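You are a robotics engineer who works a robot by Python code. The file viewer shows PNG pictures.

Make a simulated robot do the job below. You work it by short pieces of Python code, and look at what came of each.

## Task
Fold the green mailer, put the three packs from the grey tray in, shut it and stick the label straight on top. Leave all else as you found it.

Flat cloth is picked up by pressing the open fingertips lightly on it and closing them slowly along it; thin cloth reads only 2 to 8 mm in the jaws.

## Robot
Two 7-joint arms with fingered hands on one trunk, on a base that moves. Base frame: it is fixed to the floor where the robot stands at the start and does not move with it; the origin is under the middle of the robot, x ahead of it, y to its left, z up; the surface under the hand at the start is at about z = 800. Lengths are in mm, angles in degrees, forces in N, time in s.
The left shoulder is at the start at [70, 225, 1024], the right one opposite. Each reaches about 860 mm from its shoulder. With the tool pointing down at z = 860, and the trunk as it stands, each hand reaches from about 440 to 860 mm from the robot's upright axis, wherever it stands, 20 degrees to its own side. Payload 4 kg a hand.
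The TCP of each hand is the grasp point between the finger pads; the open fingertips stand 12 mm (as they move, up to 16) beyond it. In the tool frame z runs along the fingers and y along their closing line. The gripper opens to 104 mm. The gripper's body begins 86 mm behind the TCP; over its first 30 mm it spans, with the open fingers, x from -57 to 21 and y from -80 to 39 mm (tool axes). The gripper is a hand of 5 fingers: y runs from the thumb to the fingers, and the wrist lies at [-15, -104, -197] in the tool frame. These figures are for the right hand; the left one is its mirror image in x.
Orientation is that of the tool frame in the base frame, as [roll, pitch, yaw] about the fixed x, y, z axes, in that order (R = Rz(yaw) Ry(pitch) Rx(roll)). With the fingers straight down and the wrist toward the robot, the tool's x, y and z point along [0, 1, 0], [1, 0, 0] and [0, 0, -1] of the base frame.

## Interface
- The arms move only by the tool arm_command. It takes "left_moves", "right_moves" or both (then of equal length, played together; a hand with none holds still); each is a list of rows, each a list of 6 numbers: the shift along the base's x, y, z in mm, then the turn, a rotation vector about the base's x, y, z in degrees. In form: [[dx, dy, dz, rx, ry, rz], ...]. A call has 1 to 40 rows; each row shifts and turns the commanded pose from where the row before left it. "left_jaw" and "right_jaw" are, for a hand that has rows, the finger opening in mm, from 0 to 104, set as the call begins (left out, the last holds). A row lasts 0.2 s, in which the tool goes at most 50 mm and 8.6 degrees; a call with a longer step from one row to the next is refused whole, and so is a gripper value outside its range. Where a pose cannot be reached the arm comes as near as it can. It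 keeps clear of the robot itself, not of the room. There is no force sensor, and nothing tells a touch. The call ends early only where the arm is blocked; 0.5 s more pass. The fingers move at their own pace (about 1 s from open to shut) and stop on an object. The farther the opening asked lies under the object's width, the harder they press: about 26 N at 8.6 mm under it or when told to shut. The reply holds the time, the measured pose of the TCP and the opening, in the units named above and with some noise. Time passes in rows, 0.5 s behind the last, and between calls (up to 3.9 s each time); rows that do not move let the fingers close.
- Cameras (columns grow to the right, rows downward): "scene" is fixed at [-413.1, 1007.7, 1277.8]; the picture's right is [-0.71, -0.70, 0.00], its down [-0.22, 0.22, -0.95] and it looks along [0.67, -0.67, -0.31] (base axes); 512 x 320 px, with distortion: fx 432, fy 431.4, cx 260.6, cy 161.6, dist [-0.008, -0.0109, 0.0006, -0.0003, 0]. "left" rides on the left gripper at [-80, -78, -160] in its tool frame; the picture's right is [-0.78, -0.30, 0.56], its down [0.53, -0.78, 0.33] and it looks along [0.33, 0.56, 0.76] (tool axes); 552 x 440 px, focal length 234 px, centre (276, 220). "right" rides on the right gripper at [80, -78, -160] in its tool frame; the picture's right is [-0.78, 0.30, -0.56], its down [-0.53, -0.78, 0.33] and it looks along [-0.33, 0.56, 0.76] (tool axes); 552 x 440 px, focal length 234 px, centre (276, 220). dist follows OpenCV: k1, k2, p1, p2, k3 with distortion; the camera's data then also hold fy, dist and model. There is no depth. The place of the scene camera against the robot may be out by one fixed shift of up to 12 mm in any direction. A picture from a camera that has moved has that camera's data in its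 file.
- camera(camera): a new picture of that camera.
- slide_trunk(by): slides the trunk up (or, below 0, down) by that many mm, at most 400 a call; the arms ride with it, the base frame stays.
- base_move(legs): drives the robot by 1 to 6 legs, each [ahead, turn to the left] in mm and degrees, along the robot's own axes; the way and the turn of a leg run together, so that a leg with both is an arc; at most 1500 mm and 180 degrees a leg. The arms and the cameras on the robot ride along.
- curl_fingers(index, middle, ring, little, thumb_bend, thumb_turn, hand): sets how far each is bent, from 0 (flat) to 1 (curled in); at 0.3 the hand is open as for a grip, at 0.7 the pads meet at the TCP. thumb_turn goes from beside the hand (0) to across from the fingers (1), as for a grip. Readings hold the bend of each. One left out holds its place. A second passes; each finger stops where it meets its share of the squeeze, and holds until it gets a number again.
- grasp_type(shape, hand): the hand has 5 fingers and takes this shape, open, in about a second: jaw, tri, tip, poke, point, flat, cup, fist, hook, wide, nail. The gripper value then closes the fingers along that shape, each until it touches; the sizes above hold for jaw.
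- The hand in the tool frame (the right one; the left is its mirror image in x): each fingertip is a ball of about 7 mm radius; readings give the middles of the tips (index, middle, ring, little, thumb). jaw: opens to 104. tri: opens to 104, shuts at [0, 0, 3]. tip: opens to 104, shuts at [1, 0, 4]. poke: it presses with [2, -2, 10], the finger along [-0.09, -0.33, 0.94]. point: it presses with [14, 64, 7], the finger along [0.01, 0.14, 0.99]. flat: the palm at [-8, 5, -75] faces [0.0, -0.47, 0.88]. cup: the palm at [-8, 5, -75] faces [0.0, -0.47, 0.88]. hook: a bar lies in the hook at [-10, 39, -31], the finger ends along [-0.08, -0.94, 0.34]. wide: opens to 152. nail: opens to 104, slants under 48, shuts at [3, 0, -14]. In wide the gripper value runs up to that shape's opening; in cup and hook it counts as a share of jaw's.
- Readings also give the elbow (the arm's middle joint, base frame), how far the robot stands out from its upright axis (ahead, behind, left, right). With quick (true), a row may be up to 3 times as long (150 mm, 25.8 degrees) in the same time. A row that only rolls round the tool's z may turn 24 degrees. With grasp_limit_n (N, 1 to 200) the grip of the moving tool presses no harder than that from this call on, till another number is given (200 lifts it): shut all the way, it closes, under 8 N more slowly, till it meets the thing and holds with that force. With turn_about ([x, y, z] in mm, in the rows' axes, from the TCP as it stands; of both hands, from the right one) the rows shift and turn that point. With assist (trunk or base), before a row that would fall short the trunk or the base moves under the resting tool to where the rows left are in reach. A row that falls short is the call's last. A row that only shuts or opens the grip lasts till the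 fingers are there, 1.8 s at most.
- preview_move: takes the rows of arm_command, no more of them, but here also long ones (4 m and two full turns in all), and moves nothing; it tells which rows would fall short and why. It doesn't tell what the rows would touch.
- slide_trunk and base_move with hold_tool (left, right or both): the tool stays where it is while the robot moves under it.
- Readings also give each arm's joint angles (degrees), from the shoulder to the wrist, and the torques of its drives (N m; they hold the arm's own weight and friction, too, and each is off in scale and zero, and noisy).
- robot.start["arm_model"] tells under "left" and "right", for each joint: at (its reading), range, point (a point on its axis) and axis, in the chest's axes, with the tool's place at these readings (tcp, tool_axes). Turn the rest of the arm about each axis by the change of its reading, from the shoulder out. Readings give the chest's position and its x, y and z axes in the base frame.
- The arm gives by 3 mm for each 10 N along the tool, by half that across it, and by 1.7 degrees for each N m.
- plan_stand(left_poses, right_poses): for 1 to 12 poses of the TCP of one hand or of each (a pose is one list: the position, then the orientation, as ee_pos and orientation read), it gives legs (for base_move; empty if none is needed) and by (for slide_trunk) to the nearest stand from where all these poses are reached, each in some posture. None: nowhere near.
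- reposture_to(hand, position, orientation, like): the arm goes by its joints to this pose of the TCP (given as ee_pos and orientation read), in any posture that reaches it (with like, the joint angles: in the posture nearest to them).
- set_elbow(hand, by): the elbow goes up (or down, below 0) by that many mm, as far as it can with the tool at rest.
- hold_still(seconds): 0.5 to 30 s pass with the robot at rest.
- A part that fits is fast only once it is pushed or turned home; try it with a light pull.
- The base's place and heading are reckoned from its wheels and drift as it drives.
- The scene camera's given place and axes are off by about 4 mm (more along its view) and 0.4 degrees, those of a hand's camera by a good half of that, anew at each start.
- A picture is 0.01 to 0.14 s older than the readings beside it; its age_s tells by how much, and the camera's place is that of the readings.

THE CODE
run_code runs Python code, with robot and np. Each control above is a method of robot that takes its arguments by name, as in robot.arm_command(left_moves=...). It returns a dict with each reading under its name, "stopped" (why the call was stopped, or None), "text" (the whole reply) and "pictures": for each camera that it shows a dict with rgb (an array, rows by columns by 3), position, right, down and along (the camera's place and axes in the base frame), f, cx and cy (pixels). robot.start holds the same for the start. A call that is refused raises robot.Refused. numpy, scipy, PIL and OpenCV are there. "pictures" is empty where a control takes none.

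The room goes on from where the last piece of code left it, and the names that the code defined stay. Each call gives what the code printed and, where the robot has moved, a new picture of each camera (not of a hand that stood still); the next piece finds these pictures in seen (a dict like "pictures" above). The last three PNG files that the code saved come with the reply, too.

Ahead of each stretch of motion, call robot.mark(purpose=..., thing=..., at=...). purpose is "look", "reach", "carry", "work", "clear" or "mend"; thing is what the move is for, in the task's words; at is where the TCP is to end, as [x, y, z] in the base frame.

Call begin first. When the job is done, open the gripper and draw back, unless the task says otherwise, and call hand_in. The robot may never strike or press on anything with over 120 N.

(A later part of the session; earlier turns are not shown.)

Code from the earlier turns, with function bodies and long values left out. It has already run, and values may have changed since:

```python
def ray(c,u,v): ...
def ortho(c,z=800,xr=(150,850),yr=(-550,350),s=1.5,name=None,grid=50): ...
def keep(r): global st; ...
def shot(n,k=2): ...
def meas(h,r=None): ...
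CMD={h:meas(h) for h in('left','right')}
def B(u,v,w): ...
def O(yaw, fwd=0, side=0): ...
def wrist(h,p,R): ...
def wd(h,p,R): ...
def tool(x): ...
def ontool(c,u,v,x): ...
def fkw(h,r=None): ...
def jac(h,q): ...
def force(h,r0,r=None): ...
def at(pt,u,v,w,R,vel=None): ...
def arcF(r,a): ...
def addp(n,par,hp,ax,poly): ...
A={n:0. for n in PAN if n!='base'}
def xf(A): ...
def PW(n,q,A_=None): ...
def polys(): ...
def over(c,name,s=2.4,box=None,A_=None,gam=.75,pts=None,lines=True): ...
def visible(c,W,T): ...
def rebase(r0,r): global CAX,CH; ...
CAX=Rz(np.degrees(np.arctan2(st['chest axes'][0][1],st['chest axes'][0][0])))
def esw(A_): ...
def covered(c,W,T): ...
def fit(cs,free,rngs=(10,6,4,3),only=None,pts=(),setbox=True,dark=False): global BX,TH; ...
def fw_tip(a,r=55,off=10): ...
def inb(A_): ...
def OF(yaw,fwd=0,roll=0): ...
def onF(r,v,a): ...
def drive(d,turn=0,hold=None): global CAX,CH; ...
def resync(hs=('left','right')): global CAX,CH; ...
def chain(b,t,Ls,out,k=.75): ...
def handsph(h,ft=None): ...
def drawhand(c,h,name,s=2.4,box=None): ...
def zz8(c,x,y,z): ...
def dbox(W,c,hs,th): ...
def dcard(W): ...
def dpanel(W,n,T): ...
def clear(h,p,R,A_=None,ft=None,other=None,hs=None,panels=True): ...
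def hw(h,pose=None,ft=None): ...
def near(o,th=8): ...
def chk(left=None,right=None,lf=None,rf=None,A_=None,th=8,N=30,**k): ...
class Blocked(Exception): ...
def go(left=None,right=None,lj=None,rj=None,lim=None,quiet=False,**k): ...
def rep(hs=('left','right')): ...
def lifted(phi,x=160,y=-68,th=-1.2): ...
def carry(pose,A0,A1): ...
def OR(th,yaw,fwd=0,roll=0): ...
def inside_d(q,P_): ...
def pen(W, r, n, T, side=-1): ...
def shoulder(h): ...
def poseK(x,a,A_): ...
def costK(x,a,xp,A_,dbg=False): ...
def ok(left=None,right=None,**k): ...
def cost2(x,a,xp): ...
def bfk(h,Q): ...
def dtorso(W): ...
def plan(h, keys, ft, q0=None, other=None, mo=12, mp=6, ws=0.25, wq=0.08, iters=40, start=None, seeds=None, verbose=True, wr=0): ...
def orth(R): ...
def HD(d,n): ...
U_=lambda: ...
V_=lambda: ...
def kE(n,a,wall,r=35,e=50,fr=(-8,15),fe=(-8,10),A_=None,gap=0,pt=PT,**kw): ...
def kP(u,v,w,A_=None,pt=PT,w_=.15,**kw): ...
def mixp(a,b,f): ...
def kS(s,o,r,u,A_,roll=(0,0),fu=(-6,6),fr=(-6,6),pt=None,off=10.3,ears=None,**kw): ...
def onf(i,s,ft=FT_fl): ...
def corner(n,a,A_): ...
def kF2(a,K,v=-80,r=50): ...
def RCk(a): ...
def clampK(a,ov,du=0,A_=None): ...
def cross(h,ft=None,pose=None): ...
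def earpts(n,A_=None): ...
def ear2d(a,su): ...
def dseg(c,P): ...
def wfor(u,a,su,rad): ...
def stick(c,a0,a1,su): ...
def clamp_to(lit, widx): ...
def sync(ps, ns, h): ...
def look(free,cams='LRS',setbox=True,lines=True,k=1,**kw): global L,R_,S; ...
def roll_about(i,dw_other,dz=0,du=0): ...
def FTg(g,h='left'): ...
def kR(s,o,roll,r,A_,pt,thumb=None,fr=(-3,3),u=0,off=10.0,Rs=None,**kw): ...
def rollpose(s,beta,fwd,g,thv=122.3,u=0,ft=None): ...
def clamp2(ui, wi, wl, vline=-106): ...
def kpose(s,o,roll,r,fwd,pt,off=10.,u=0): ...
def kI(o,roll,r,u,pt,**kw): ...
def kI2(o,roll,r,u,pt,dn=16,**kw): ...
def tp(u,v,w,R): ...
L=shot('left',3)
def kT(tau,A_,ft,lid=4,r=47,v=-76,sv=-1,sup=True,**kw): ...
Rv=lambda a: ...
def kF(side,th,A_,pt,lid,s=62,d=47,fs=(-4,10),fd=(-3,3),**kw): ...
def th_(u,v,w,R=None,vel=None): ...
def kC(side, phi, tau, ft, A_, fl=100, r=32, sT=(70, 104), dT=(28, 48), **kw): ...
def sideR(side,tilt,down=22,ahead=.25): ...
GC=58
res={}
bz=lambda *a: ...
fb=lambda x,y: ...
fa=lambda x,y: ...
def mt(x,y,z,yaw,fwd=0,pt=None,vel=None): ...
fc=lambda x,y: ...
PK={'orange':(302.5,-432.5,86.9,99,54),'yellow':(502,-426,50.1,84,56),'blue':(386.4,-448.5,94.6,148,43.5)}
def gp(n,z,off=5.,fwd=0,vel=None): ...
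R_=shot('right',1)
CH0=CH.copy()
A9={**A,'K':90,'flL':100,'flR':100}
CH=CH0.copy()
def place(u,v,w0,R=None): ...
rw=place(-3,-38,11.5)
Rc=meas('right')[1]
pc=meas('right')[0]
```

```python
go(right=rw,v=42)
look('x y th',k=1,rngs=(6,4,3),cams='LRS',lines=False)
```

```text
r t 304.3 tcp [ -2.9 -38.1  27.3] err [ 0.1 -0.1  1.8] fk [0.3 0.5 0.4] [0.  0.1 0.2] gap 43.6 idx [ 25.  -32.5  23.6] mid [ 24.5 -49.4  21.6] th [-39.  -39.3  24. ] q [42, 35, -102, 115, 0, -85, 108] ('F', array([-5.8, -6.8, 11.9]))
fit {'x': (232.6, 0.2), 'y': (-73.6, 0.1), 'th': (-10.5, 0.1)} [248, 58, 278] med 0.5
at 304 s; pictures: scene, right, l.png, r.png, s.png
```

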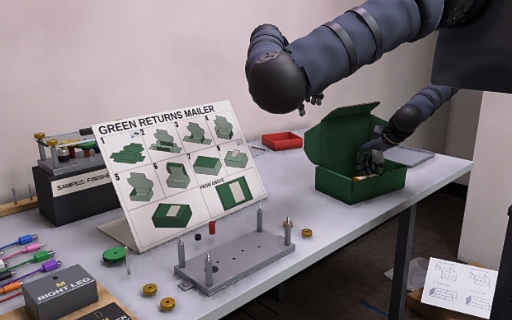

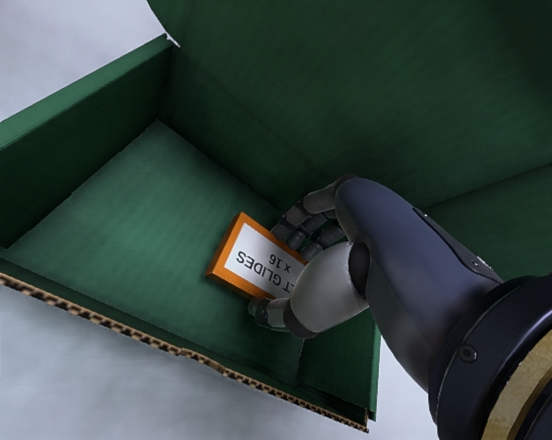

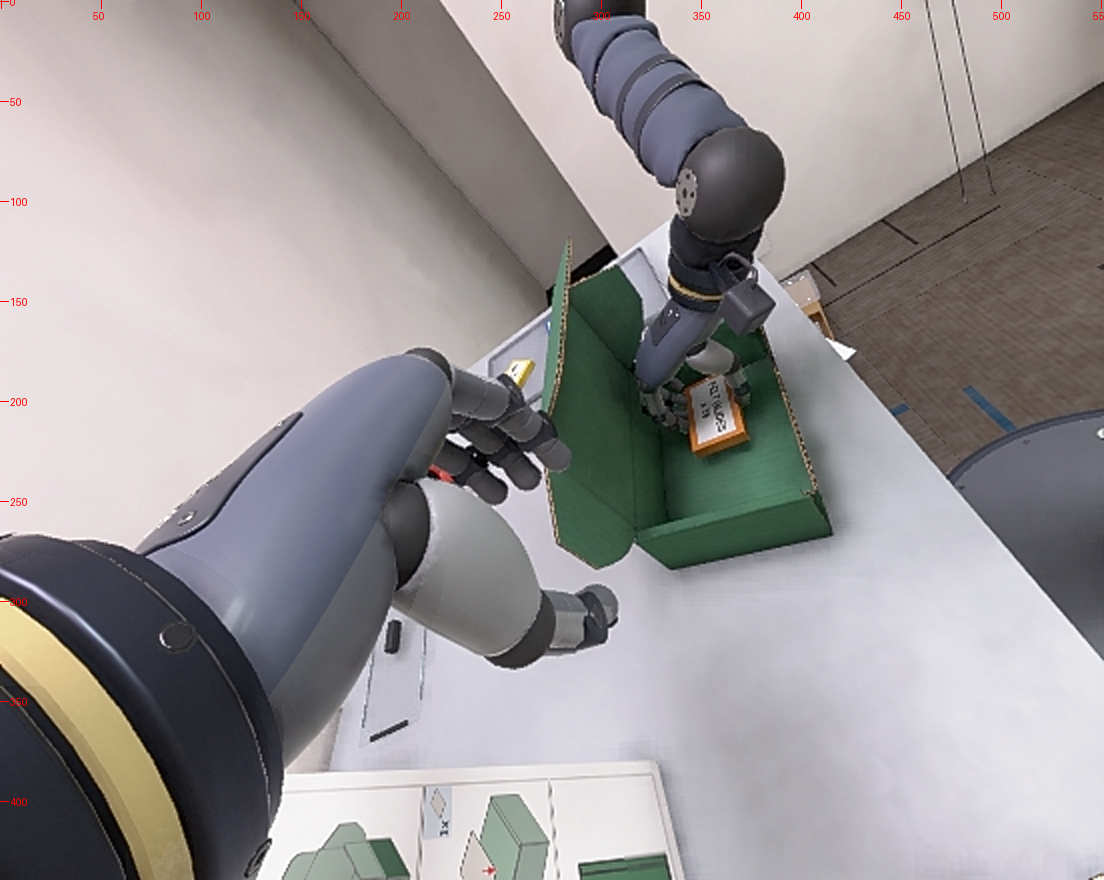

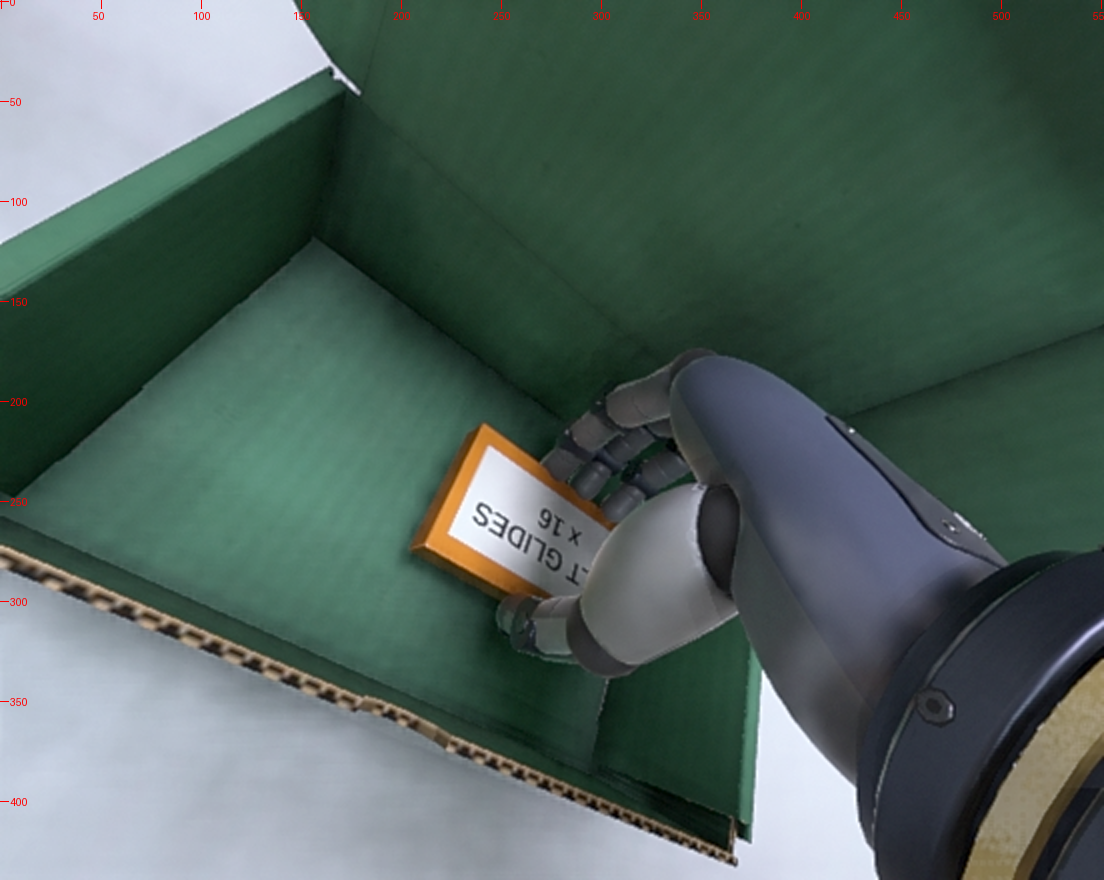

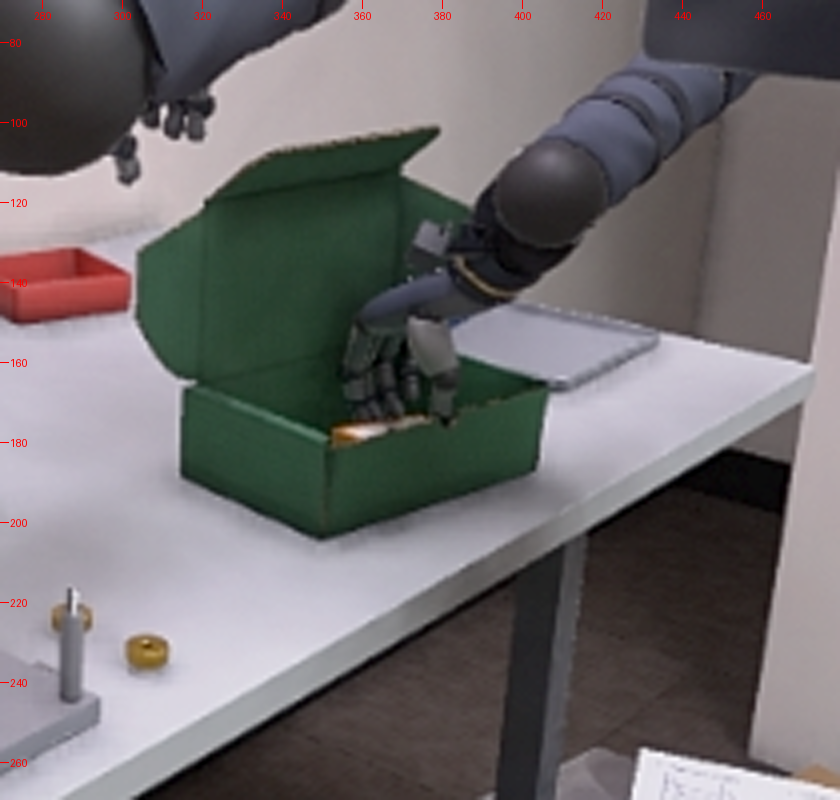

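```python
R0=O(90,0);Rt=O(90,8)
def leave(u,v):return [(B(u-5,v,62),R0,25),(B(u-20,v-2,96),mixp((0,Rt),(0,R0),.5)[1],35),(B(-54,min(v-25,-66),106),Rt),(B(-50,-195,110),Rt)]
dn=[(B(-3,-38,11.5),R0,7)]
gy=gp('yellow',868);mid=(B(60,-300,105),mixp((0,Rt),(0,gy[1]),.5)[1])
rw=leave(-3,-38)+[mid,gy]
sv_=dict(CMD);CMD['right']=dn[0][:2];chk(right=rw,rf=FTg(74,'right')-[0,0,3],N=80,th=14);CMD.update(sv_)
ok(right=dn+rw+[gp('yellow',820)],v=45)
```

```text
chk right {'table': (2.2, 'mid3', 0.0), 'base': (-0.3, 'mid3', 0.0), 'F': (4.4, 'th2', 0.05), 'K': (4.3, 'mid1', 0.0), 'lid': (5.6, 'mid1', 0.04), 'flR': (3.0, 'mid1', 0.29)}
20 rows: ['every row is in reach']
at 304 s; pictures: scene
```

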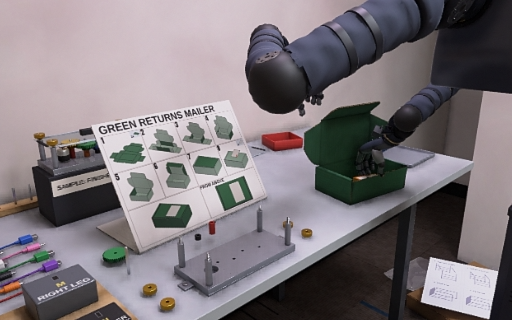

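```python
def leave(u,v):return [(B(u-2,v,40),R0,18),(B(u-6,v,72),R0,30),(B(u-24,v-2,98),mixp((0,Rt),(0,R0),.5)[1],35),(B(-57,min(v-25,-66),106),Rt),(B(-52,-195,110),Rt)]
rw=leave(-3,-38)+[mid,gy]
sv_=dict(CMD);CMD['right']=dn[0][:2];chk(right=rw,rf=FTg(66,'right')-[0,0,3.5],N=80,th=14);CMD.update(sv_)
ok(right=dn+rw,v=45)
go(right=dn)
robot.mark(purpose="clear",thing="orange pack",at=B(-3,-38,12).round(0).tolist())
go(right=[CMD['right']],rj=66,n=1)
robot.mark(purpose="reach",thing="yellow pack",at=gp('yellow',820)[0].round(0).tolist())
go(right=rw,v=45)
look('x y th',k=1,rngs=(6,4,3),cams='LS',lines=False)
ortho(R_,821,(330,600),(-560,-330),s=3,name='s.png')
```

```text
chk right {'table': (2.2, 'mid3', 0.0), 'base': (-0.3, 'mid3', 0.0), 'F': (6.5, 'th1', 0.0), 'K': (5.8, 'mid1', 0.0), 'lid': (6.6, 'mid1', 0.05), 'flR': (6.9, 'mid1', 0.3)}
19 rows: ['every row is in reach']
r t 305.4 tcp [ -0.4 -38.1  17.2] err [ 2.6 -0.6  5.7] fk [ 2.3 -0.3  4.2] [-0.4 -0.4  0.1] gap 43.6 idx [ 27.5 -32.6  13.7] mid [ 28.1 -48.8  13.7] th [-35.9 -36.7  14.5] q [41, 34, -102, 113, -2, -84, 108] ('F', array([-7.6, -6.2,  5.8]))
r t 306.8 tcp [ -2.3 -39.7  12.7] err [ 0.4 -1.8  1.2] fk [-0.3 -0.7  0.1] [ 0.1  0.1 -0. ] gap 67.7 idx [ 36.7 -33.7   8.5] mid [ 37.8 -51.    7.8] th [-43.6 -39.5   9.5] q [41, 35, -102, 112, -1, -83, 108] ('F', array([-6.6, -7.4, 14.6]))
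r t 310.7 tcp [ 332.  -294.5   64.4] err [ 0.2 -1.4 -0.1] fk [ 0.8 -1.1  0.3] [0.2 0.1 0.1] gap 67.8 idx [ 368.9 -308.3   60.2] mid [ 361.4 -324.    59.4] th [ 296.1 -274.1   61.2] q [66, 43, -100, 60, 43, -48, 86] ('F', array([-8.7, -3.8, 18. ]))
fit {'x': (232.4, 0.2), 'y': (-75.1, 0.2), 'th': (-10.2, 0.1)} [281, 323] med 0.48
at 311 s; pictures: scene, right, l.png, r.png, s.png
```

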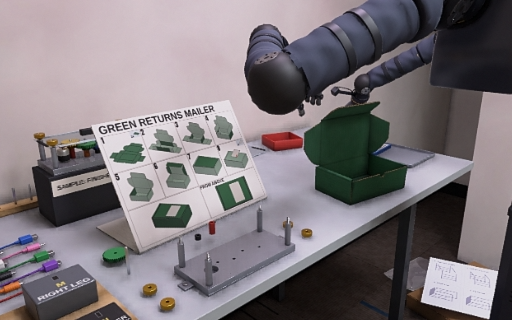

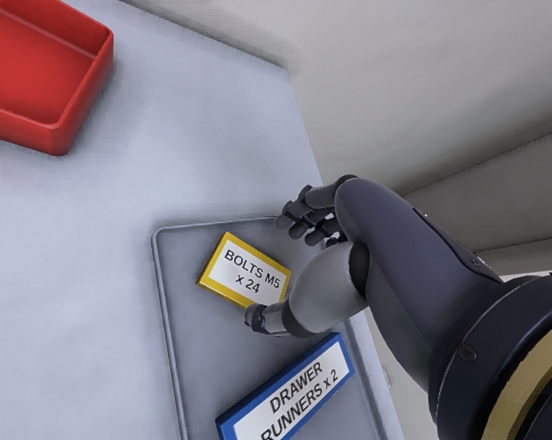

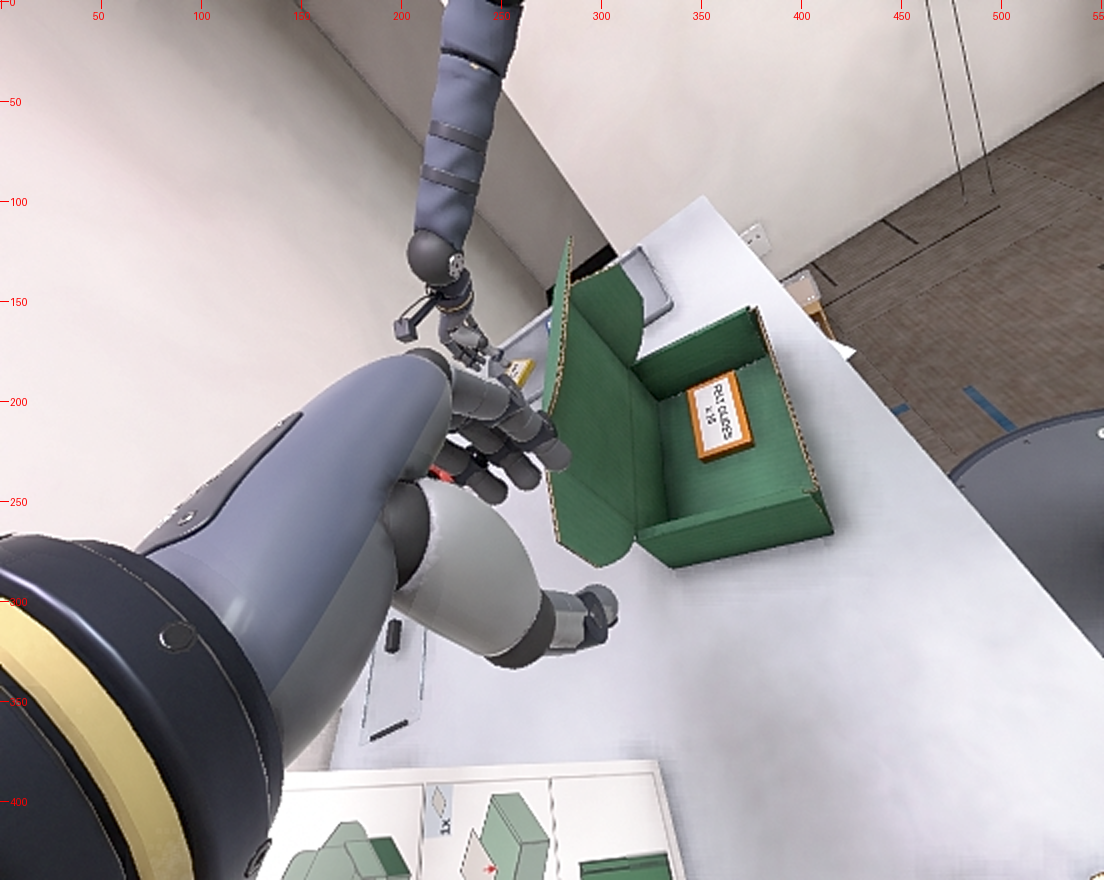

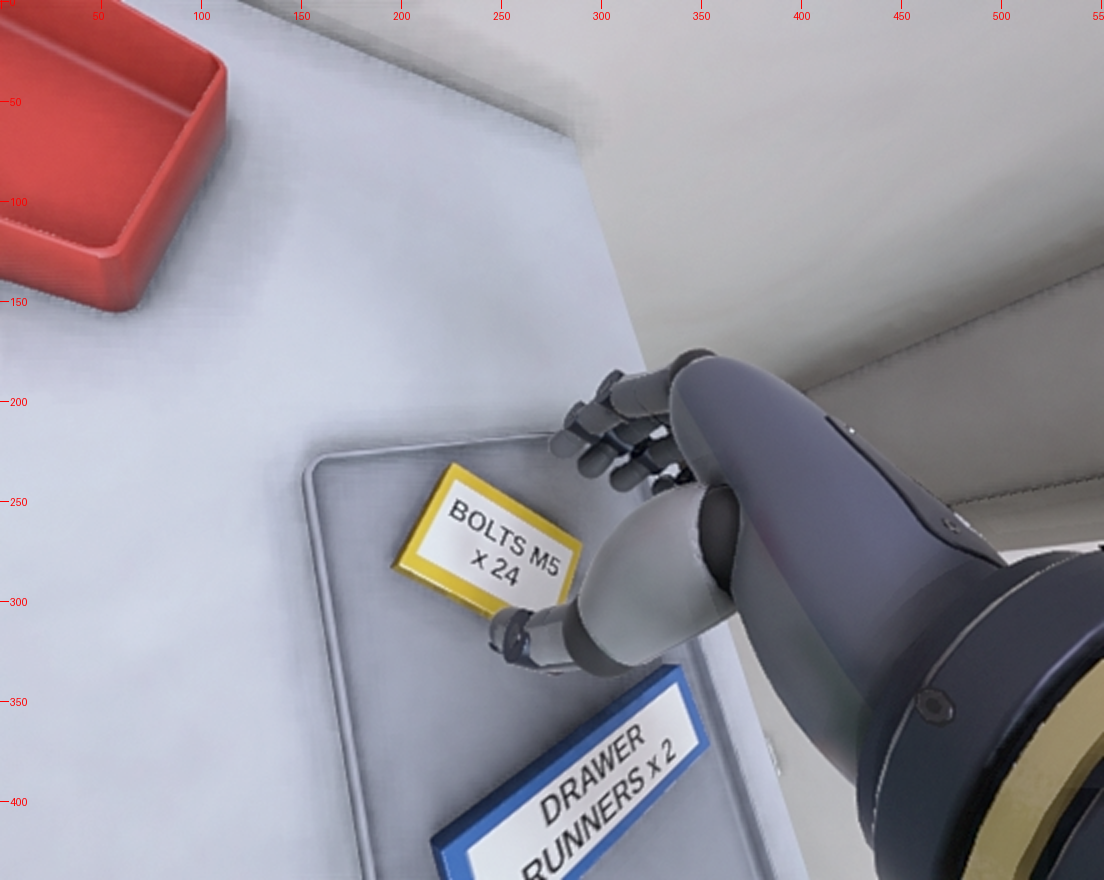

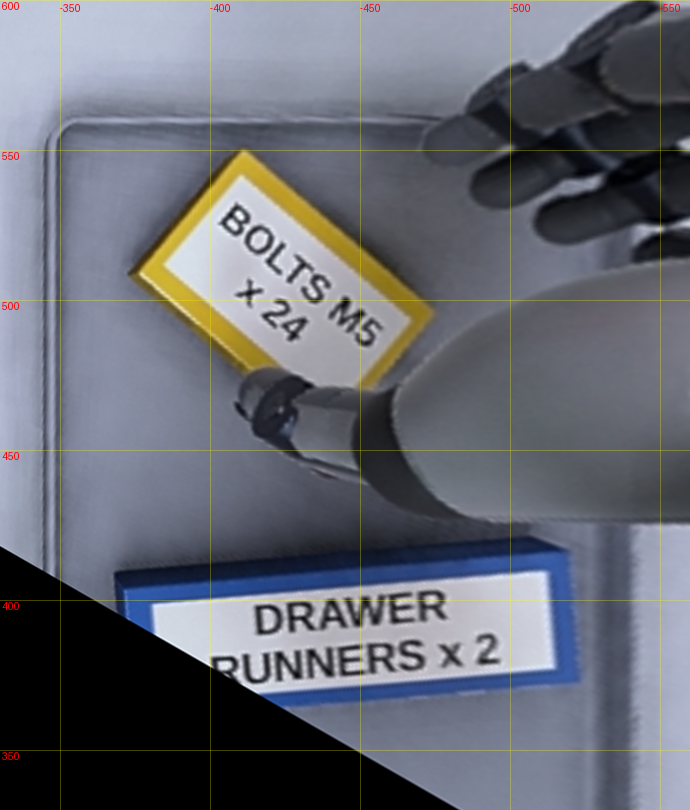

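```python
PK['yellow']=(502.2,-425.5,49.6,84,55)
g=gp('yellow',819.5);g=(g[0]+g[1][:,1]*1.5,g[1])
go(right=[(g[0]+[0,0,22],g[1],25),(g[0],g[1],12)],rj=74)
go(right=[g],rj=0,lim=20,n=1,hold=3);print(st['right_fingertips'])
robot.mark(purpose="carry",thing="yellow pack",at=B(-3,55,16).round(0).tolist())
rw=[(g[0]+[-3,2,28],g[1],14),(g[0]+[-50,35,75],mixp((0,g[1]),(0,Rt),.2)[1],32)]
go(right=rw)
R_=shot('right',2);over(R_,'r.png',s=5,box=(180,170,360,340),lines=False)
rw=[mid]+place(-3,55,15)
chk(right=rw,N=80,th=14);ok(right=rw,v=42)
```

```text
r t 311.8 tcp [ 331.5 -294.4   16.9] err [ 0.  -0.9  0.9] fk [-0.9 -1.3  0.9] [0.1 0.  0.1] gap 75.9 idx [ 372.6 -311.5   12.7] mid [ 363.8 -326.1   12.5] th [ 292.  -271.3   13.6] q [61, 37, -99, 50, 42, -42, 87] ('F', array([-8.5, -3.4, 19.9]))
r t 313.9 tcp [ 331.2 -294.6   17.2] err [-0.3 -1.   1.2] fk [-1.  -0.8  0.9] [ 0.2 -0.1  0. ] gap 44.4 idx [ 359.8 -304.5   12.2] mid [ 351.2 -319.5   12.9] th [ 301.8 -276.    14. ] q [61, 37, -99, 50, 42, -42, 87] ('F', array([-8. , -3.1, 19.3]))
[[5.8, 29.7, 5.0], [-11.5, 29.8, 4.2], [-28.3, 29.0, 0.0], [-42.2, 25.3, -11.5], [1.2, -34.8, 3.3]]
r t 315.3 tcp [ 273.9 -268.4   92.7] err [-2.1 -0.1  1.7] fk [-0.3 -0.3  1.2] [ 0.1 -0.1 -0.1] gap 43.9 idx [ 303.5 -275.4   88.6] mid [ 297.  -291.5   88.1] th [ 242.7 -254.6   88.7] q [67, 52, -100, 83, 32, -55, 95] ('F', array([-9.1, -3.9, 18.7]))
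 chk right {'F': (11.4, 'th1', 1.0), 'K': (10.5, 'mid1', 1.0), 'lid': (11.1, 'mid1', 0.99), 'flR': (8.3, 'mid1', 0.61)}
18 rows: ['every row is in reach']
at 315 s; pictures: scene, right, r.png
```

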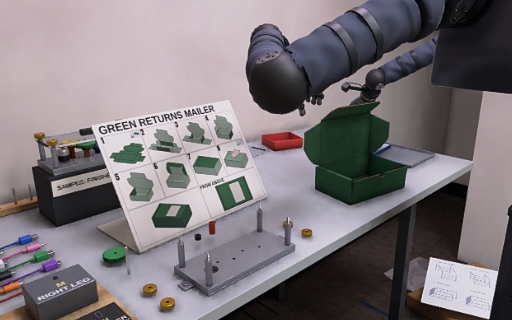

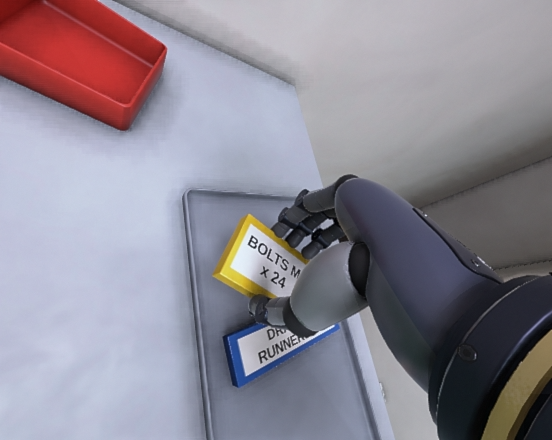

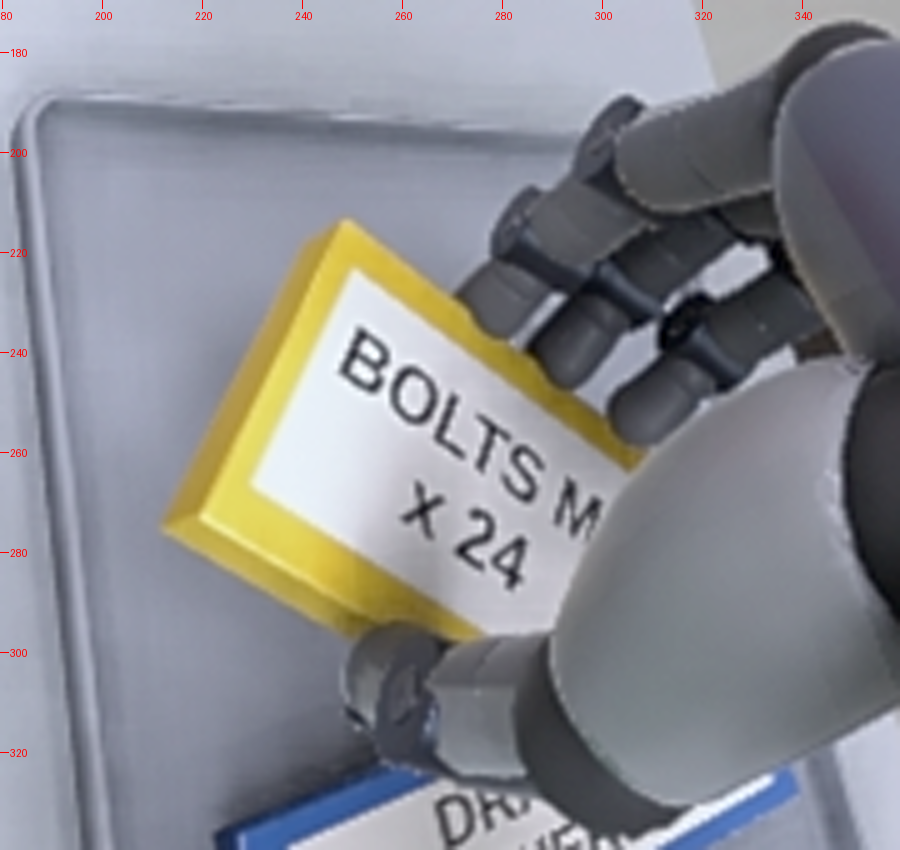

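```python
go(right=rw,v=42)
look('x y th',k=1,rngs=(6,4,3),cams='LRS',lines=False)
ortho(L,820,(140,330),(-200,50),s=3.5,name='s.png',grid=25)
```

```text
r t 319.5 tcp [-2.6 52.9 31.6] err [-0.  -2.1  2.6] fk [ 0.9 -1.   1.9] [ 0.3  0.3 -0.1] gap 44.0 idx [27.  58.7 26.5] mid [27.7 41.3 26.1] th [-36.9  52.7  28.8] q [42, 20, -98, 105, 4, -91, 106] ('F', array([-4.4, -6. , 12.5]))
fit {'x': (231.0, 0.1), 'y': (-73.9, 0.1), 'th': (-10.8, 0.1)} [233, 88, 299] med 0.51
at 319 s; pictures: scene, right, l.png, r.png, s.png
```

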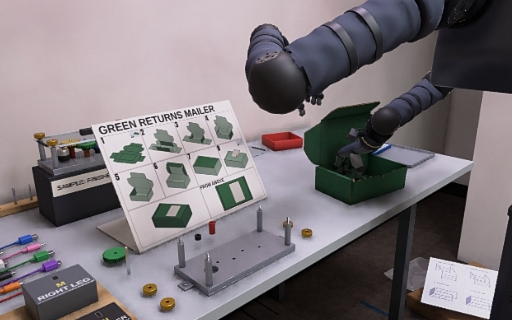

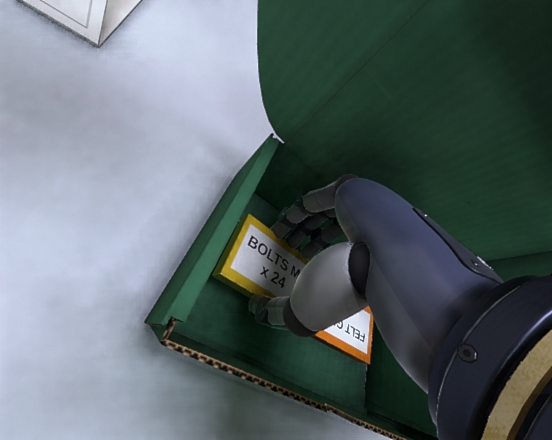

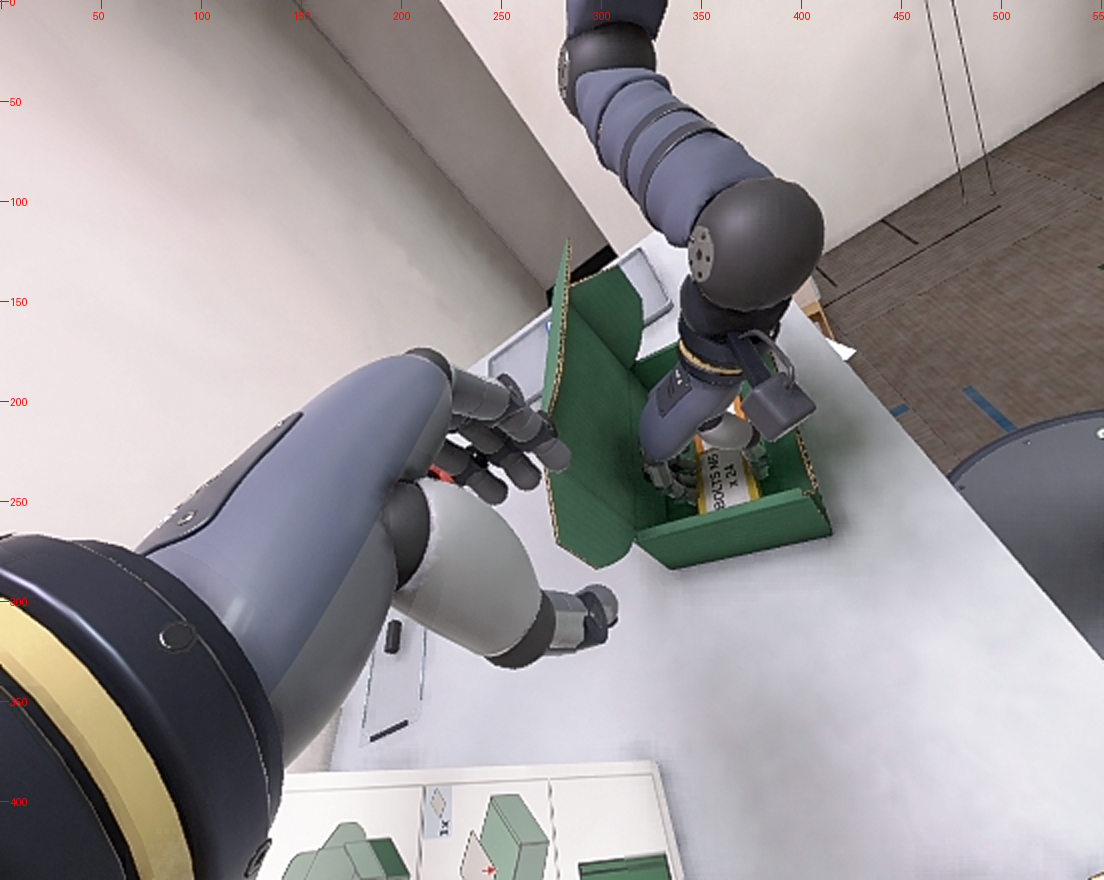

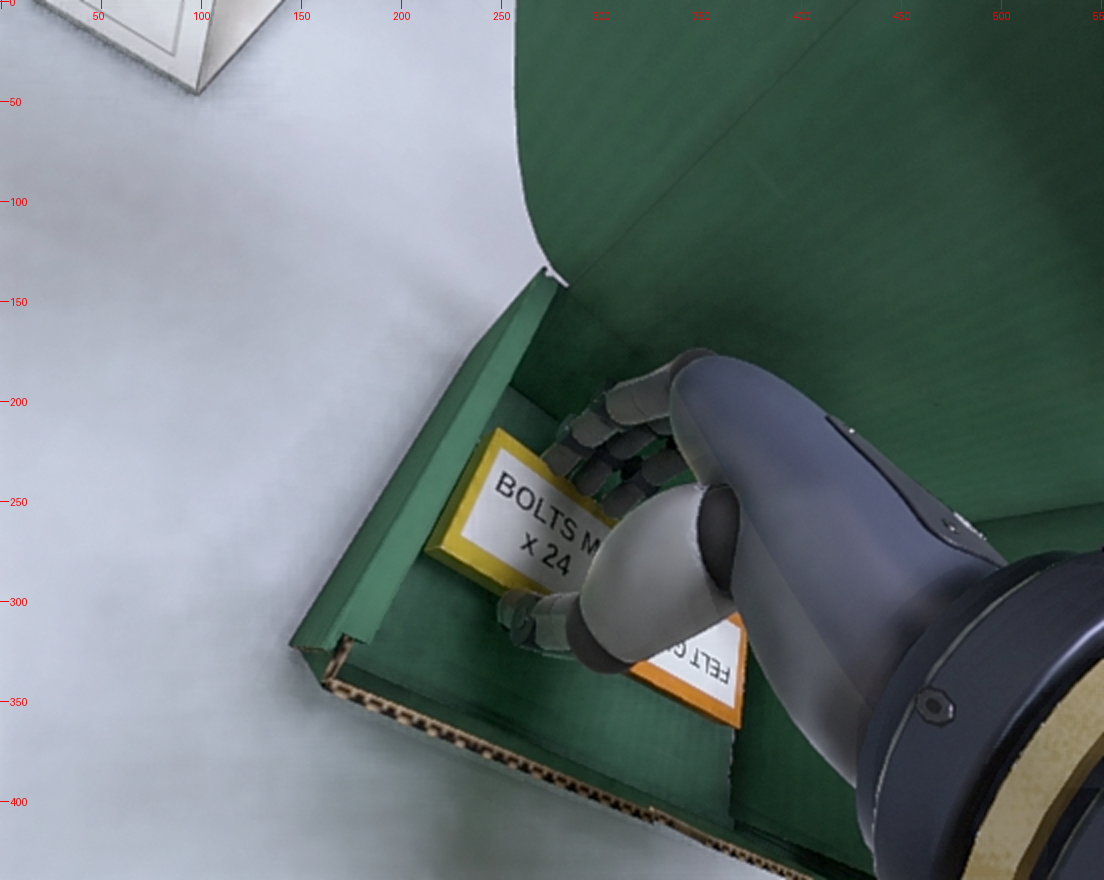

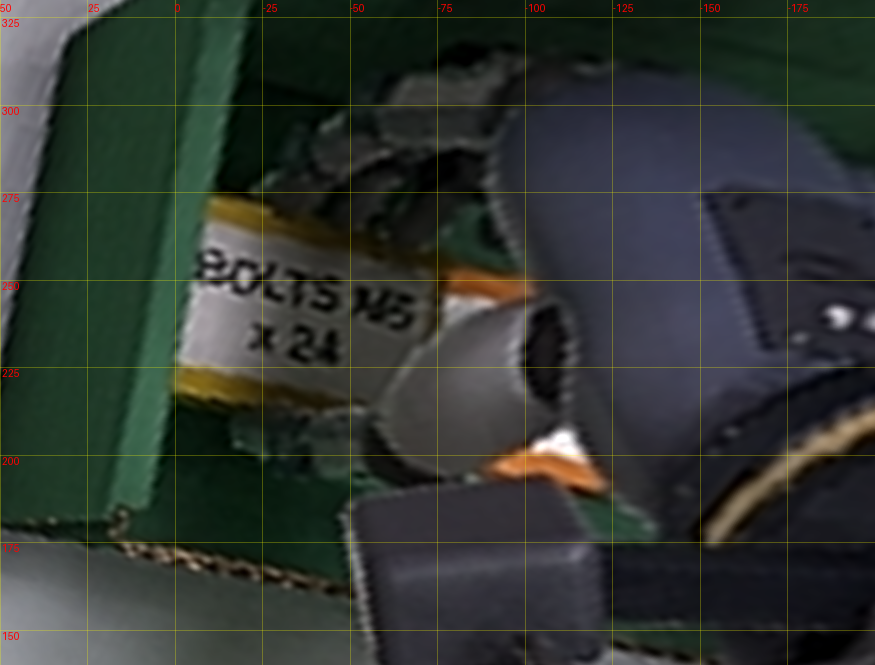

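```python
p,R=CMD['right']
dn=[(p+bz(0,3.5,-3),R,7),(p+bz(0,3.5,-14.5),R,7)]
PK['blue']=(387,-446.5,94.6,149,43.5)
gb=gp('blue',868);mid2=(B(30,-290,100),mixp((0,Rt),(0,gb[1]),.5)[1])
rw=leave(-3,57)+[mid2,gb]
sv_=dict(CMD);CMD['right']=dn[-1][:2];chk(right=rw,rf=FTg(66,'right')-[0,0,3.5],N=80,th=14);CMD.update(sv_)
ok(right=dn+rw,v=45)
go(right=dn)
robot.mark(purpose="clear",thing="yellow pack",at=dn[-1][0].round(0).tolist())
go(right=[CMD['right']],rj=66,n=1)
robot.mark(purpose="reach",thing="blue pack",at=gp('blue',820)[0].round(0).tolist())
go(right=rw,v=45)
look('x y th',k=1,rngs=(6,4,3),cams='LS',lines=False)
ortho(R_,821,(280,500),(-560,-330),s=3,name='s.png')
```

```text
chk right {'table': (5.2, 'mid3', 0.0), 'base': (2.7, 'mid3', 0.0), 'F': (7.6, 'th1', 0.03), 'K': (4.5, 'mid1', 0.0), 'lid': (6.2, 'mid1', 0.04), 'flR': (6.8, 'mid1', 0.42)}
19 rows: ['every row is in reach']
r t 320.3 tcp [-0.5 58.  19.2] err [1.5 0.2 4.7] fk [1.7 0.9 3.4] [ 0.  -0.3 -0.2] gap 44.0 idx [29.2 64.  14.4] mid [29.5 47.4 14.8] th [-34.7  57.5  16. ] q [41, 18, -99, 102, 2, -89, 106] ('F', array([-4.5, -3. ,  3.4]))
r t 321.5 tcp [-1.6 57.8 16.4] err [0.4 0.2 1.9] fk [0.8 0.9 1.2] [ 0.3  0.  -0.3] gap 67.9 idx [38.3 63.8 12.9] mid [39.5 46.8 12. ] th [-43.8  58.4  13. ] q [41, 19, -99, 102, 2, -89, 106] ('F', array([-4. , -5.4, 10.7]))
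r t 325.5 tcp [ 218.1 -333.8   66.4] err [-3.7 -1.1  1.9] fk [-1.5 -0.4  1.4] [0.2 0.  0.1] gap 67.2 idx [ 255.  -317.6   62.9] mid [ 260.6 -333.7   62.1] th [ 179.3 -345.1   63.3] q [81, 64, -129, 84, 38, -11, 65] ('F', array([-17.1,  -4.3,  25. ]))
fit {'x': (231.5, 0.2), 'y': (-73.7, 0.2), 'th': (-10.2, 0.1)} [286, 324] med 0.48
at 326 s; pictures: scene, right, l.png, r.png, s.png
```

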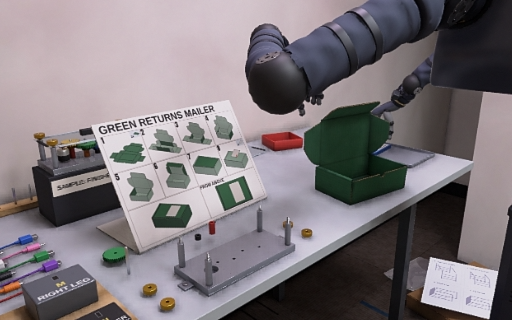

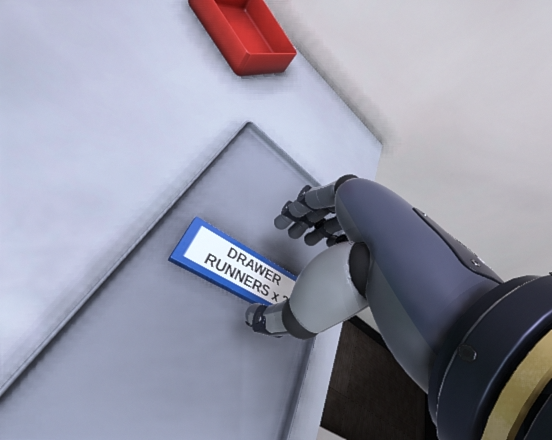

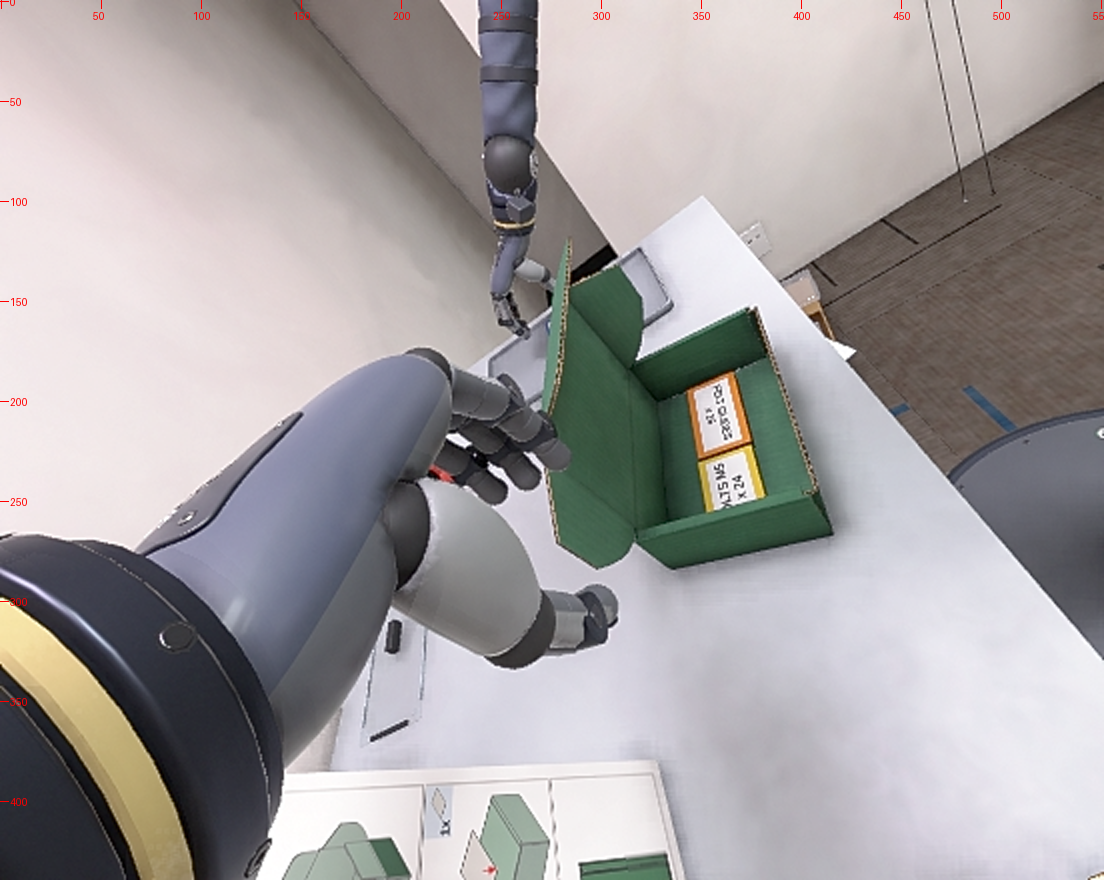

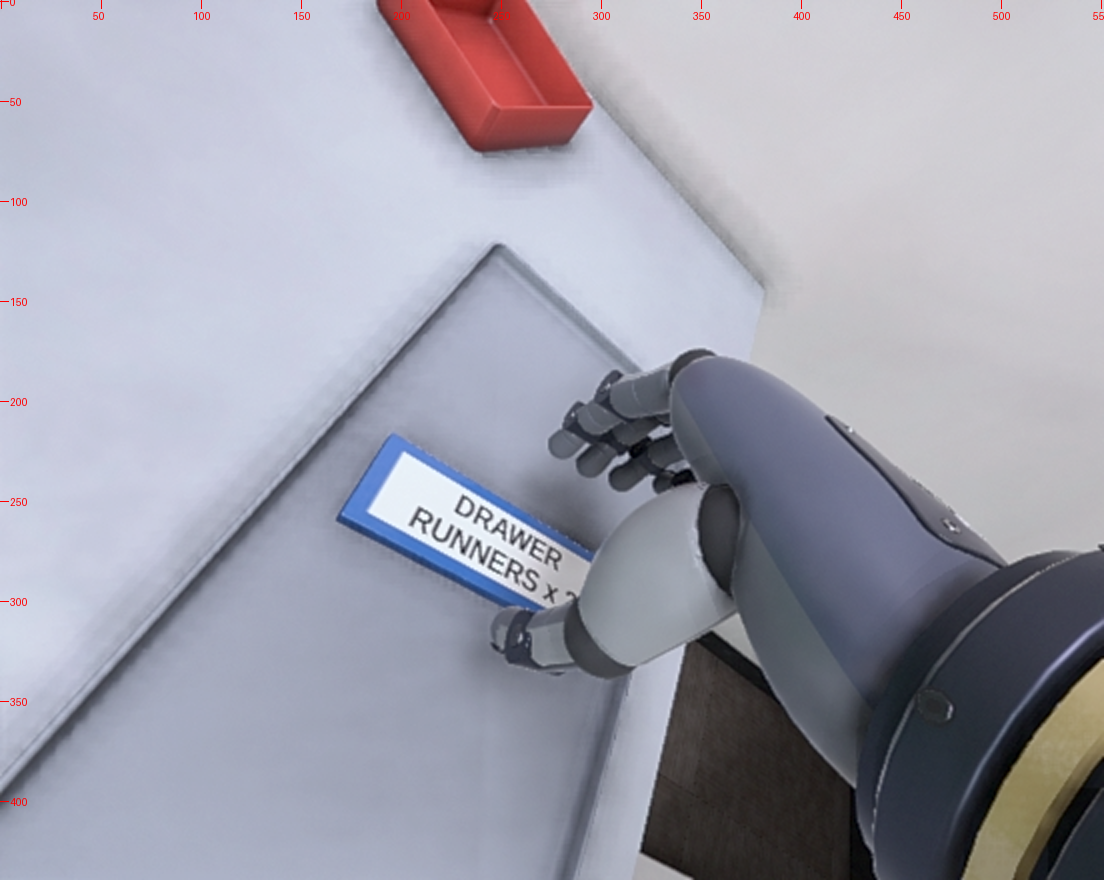

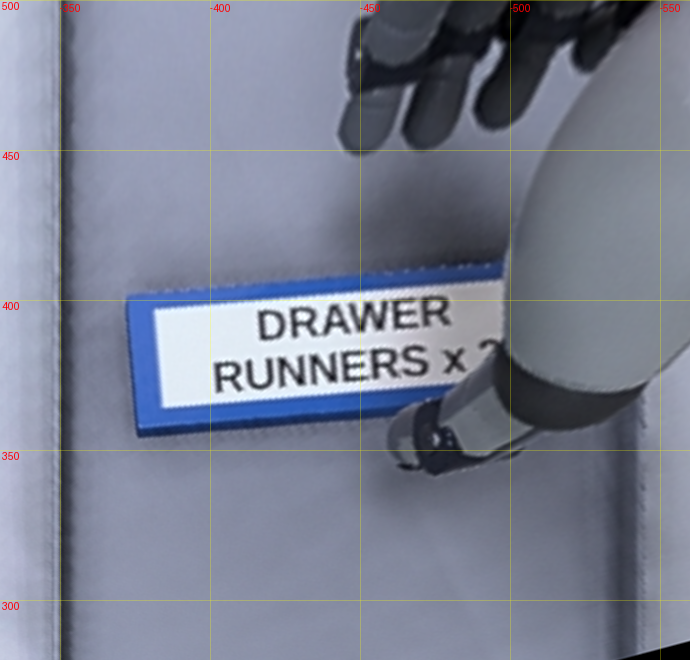

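```python
PK['blue']=(386,-448.3,94.7,149,43.5)
g=gp('blue',818.5,off=4);g=(g[0]+[4,1,0],g[1])
go(right=[(g[0]+[0,0,22],g[1],25),(g[0],g[1],12)])
go(right=[g],rj=0,lim=25,n=1,hold=3);print(st['right_fingertips'])
robot.mark(purpose="carry",thing="blue pack",at=B(-4,4,38).round(0).tolist())
rw=[(g[0]+[-3,2,28],g[1],14),(g[0]+[-45,30,75],mixp((0,g[1]),(0,Rt),.2)[1],32)]
go(right=rw)
R_=shot('right',2);over(R_,'r.png',s=4,box=(150,160,400,360),lines=False)
rw=place(-3,4,38)
rw[2]=(B(-21,2,104),rw[2][1]);rw[3]=(B(-7,4,76),R0,30)
chk(right=rw,N=80,th=14);ok(right=rw,v=42)
```

```text
r t 326.7 tcp [ 222.4 -337.3   15.3] err [ 0.8 -1.8  0.3] fk [ 0.1 -0.5  0.7] [0.2 0.  0. ] gap 67.2 idx [ 259.4 -321.4   11.8] mid [ 264.9 -337.5   11. ] th [ 183.5 -348.1   12.2] q [67, 60, -119, 74, 32, -8, 68] ('F', array([-21. ,  -5. ,  30.6]))
r t 328.7 tcp [ 222.2 -337.1   15.3] err [ 0.7 -1.6  0.3] fk [-0.4 -1.4  0.5] [0.2 0.  0. ] gap 33.7 idx [ 245.2 -325.5   10.7] mid [ 248.  -341.1   11.3] th [ 194.1 -343.2   12.9] q [67, 60, -119, 74, 32, -8, 68] ('F', array([-21. ,  -4.8,  30.3]))
[[5.2, 25.2, 4.6], [-10.5, 23.9, 4.0], [-27.8, 23.9, 0.9], [-42.5, 20.2, -11.4], [1.3, -28.8, 2.4]]
r t 330.2 tcp [ 173.3 -313.5   90.2] err [1.7 0.3 0.2] fk [1.5 0.2 0.2] [0.1 0.3 0. ] gap 33.0 idx [ 197.  -303.2   86.2] mid [ 198.9 -318.8   86.8] th [ 144.9 -318.2   87.1] q [72, 74, -114, 100, 26, -24, 71] ('F', array([-19.7,  -5.2,  26.3]))
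 chk right {'lid': (13.2, 'mid1', 1.0), 'flR': (10.2, 'mid1', 0.61)}
14 rows: ['every row is in reach']
at 330 s; pictures: scene, right, r.png
```

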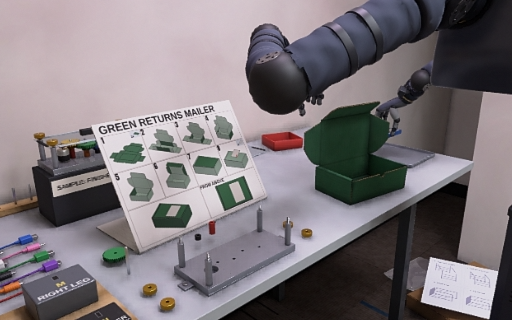

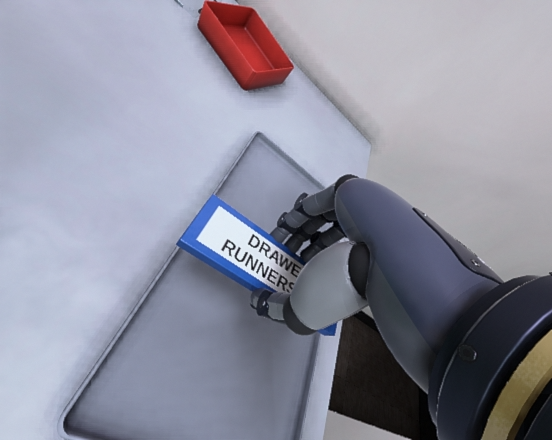

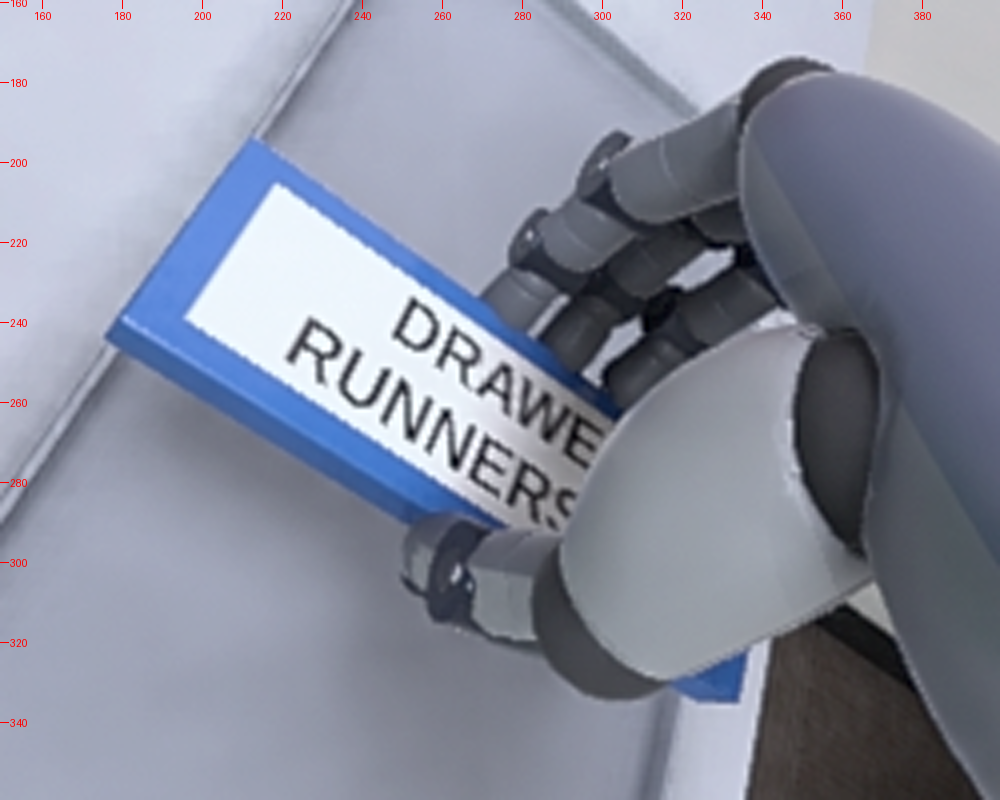

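```python
go(right=rw,v=42)
look('x y th',k=1,rngs=(6,4,3),cams='LRS',lines=False)
Rc=meas('right')[1];pc=meas('right')[0]
print(near(clear('right',*meas('right')),16))
```

```text
r t 333.4 tcp [-1.9  4.4 52.9] err [1.1 0.2 0.9] fk [ 0.8 -0.3  0.1] [ 0.3  0.  -0.1] gap 33.1 idx [22.  10.1 48.8] mid [22.  -6.2 48.8] th [-32.    3.6  49.6] q [43, 29, -98, 115, 3, -91, 105] ('F', array([-5. , -6.7, 12.6]))
fit {'x': (230.0, 0.1), 'y': (-74.4, 0.1), 'th': (-10.9, 0.1)} [236, 89, 294] med 0.52
{'K': (15.4, 'mid2'), 'lid': (10.6, 'mid1')}
at 333 s; pictures: scene, right, l.png, r.png, s.png
```

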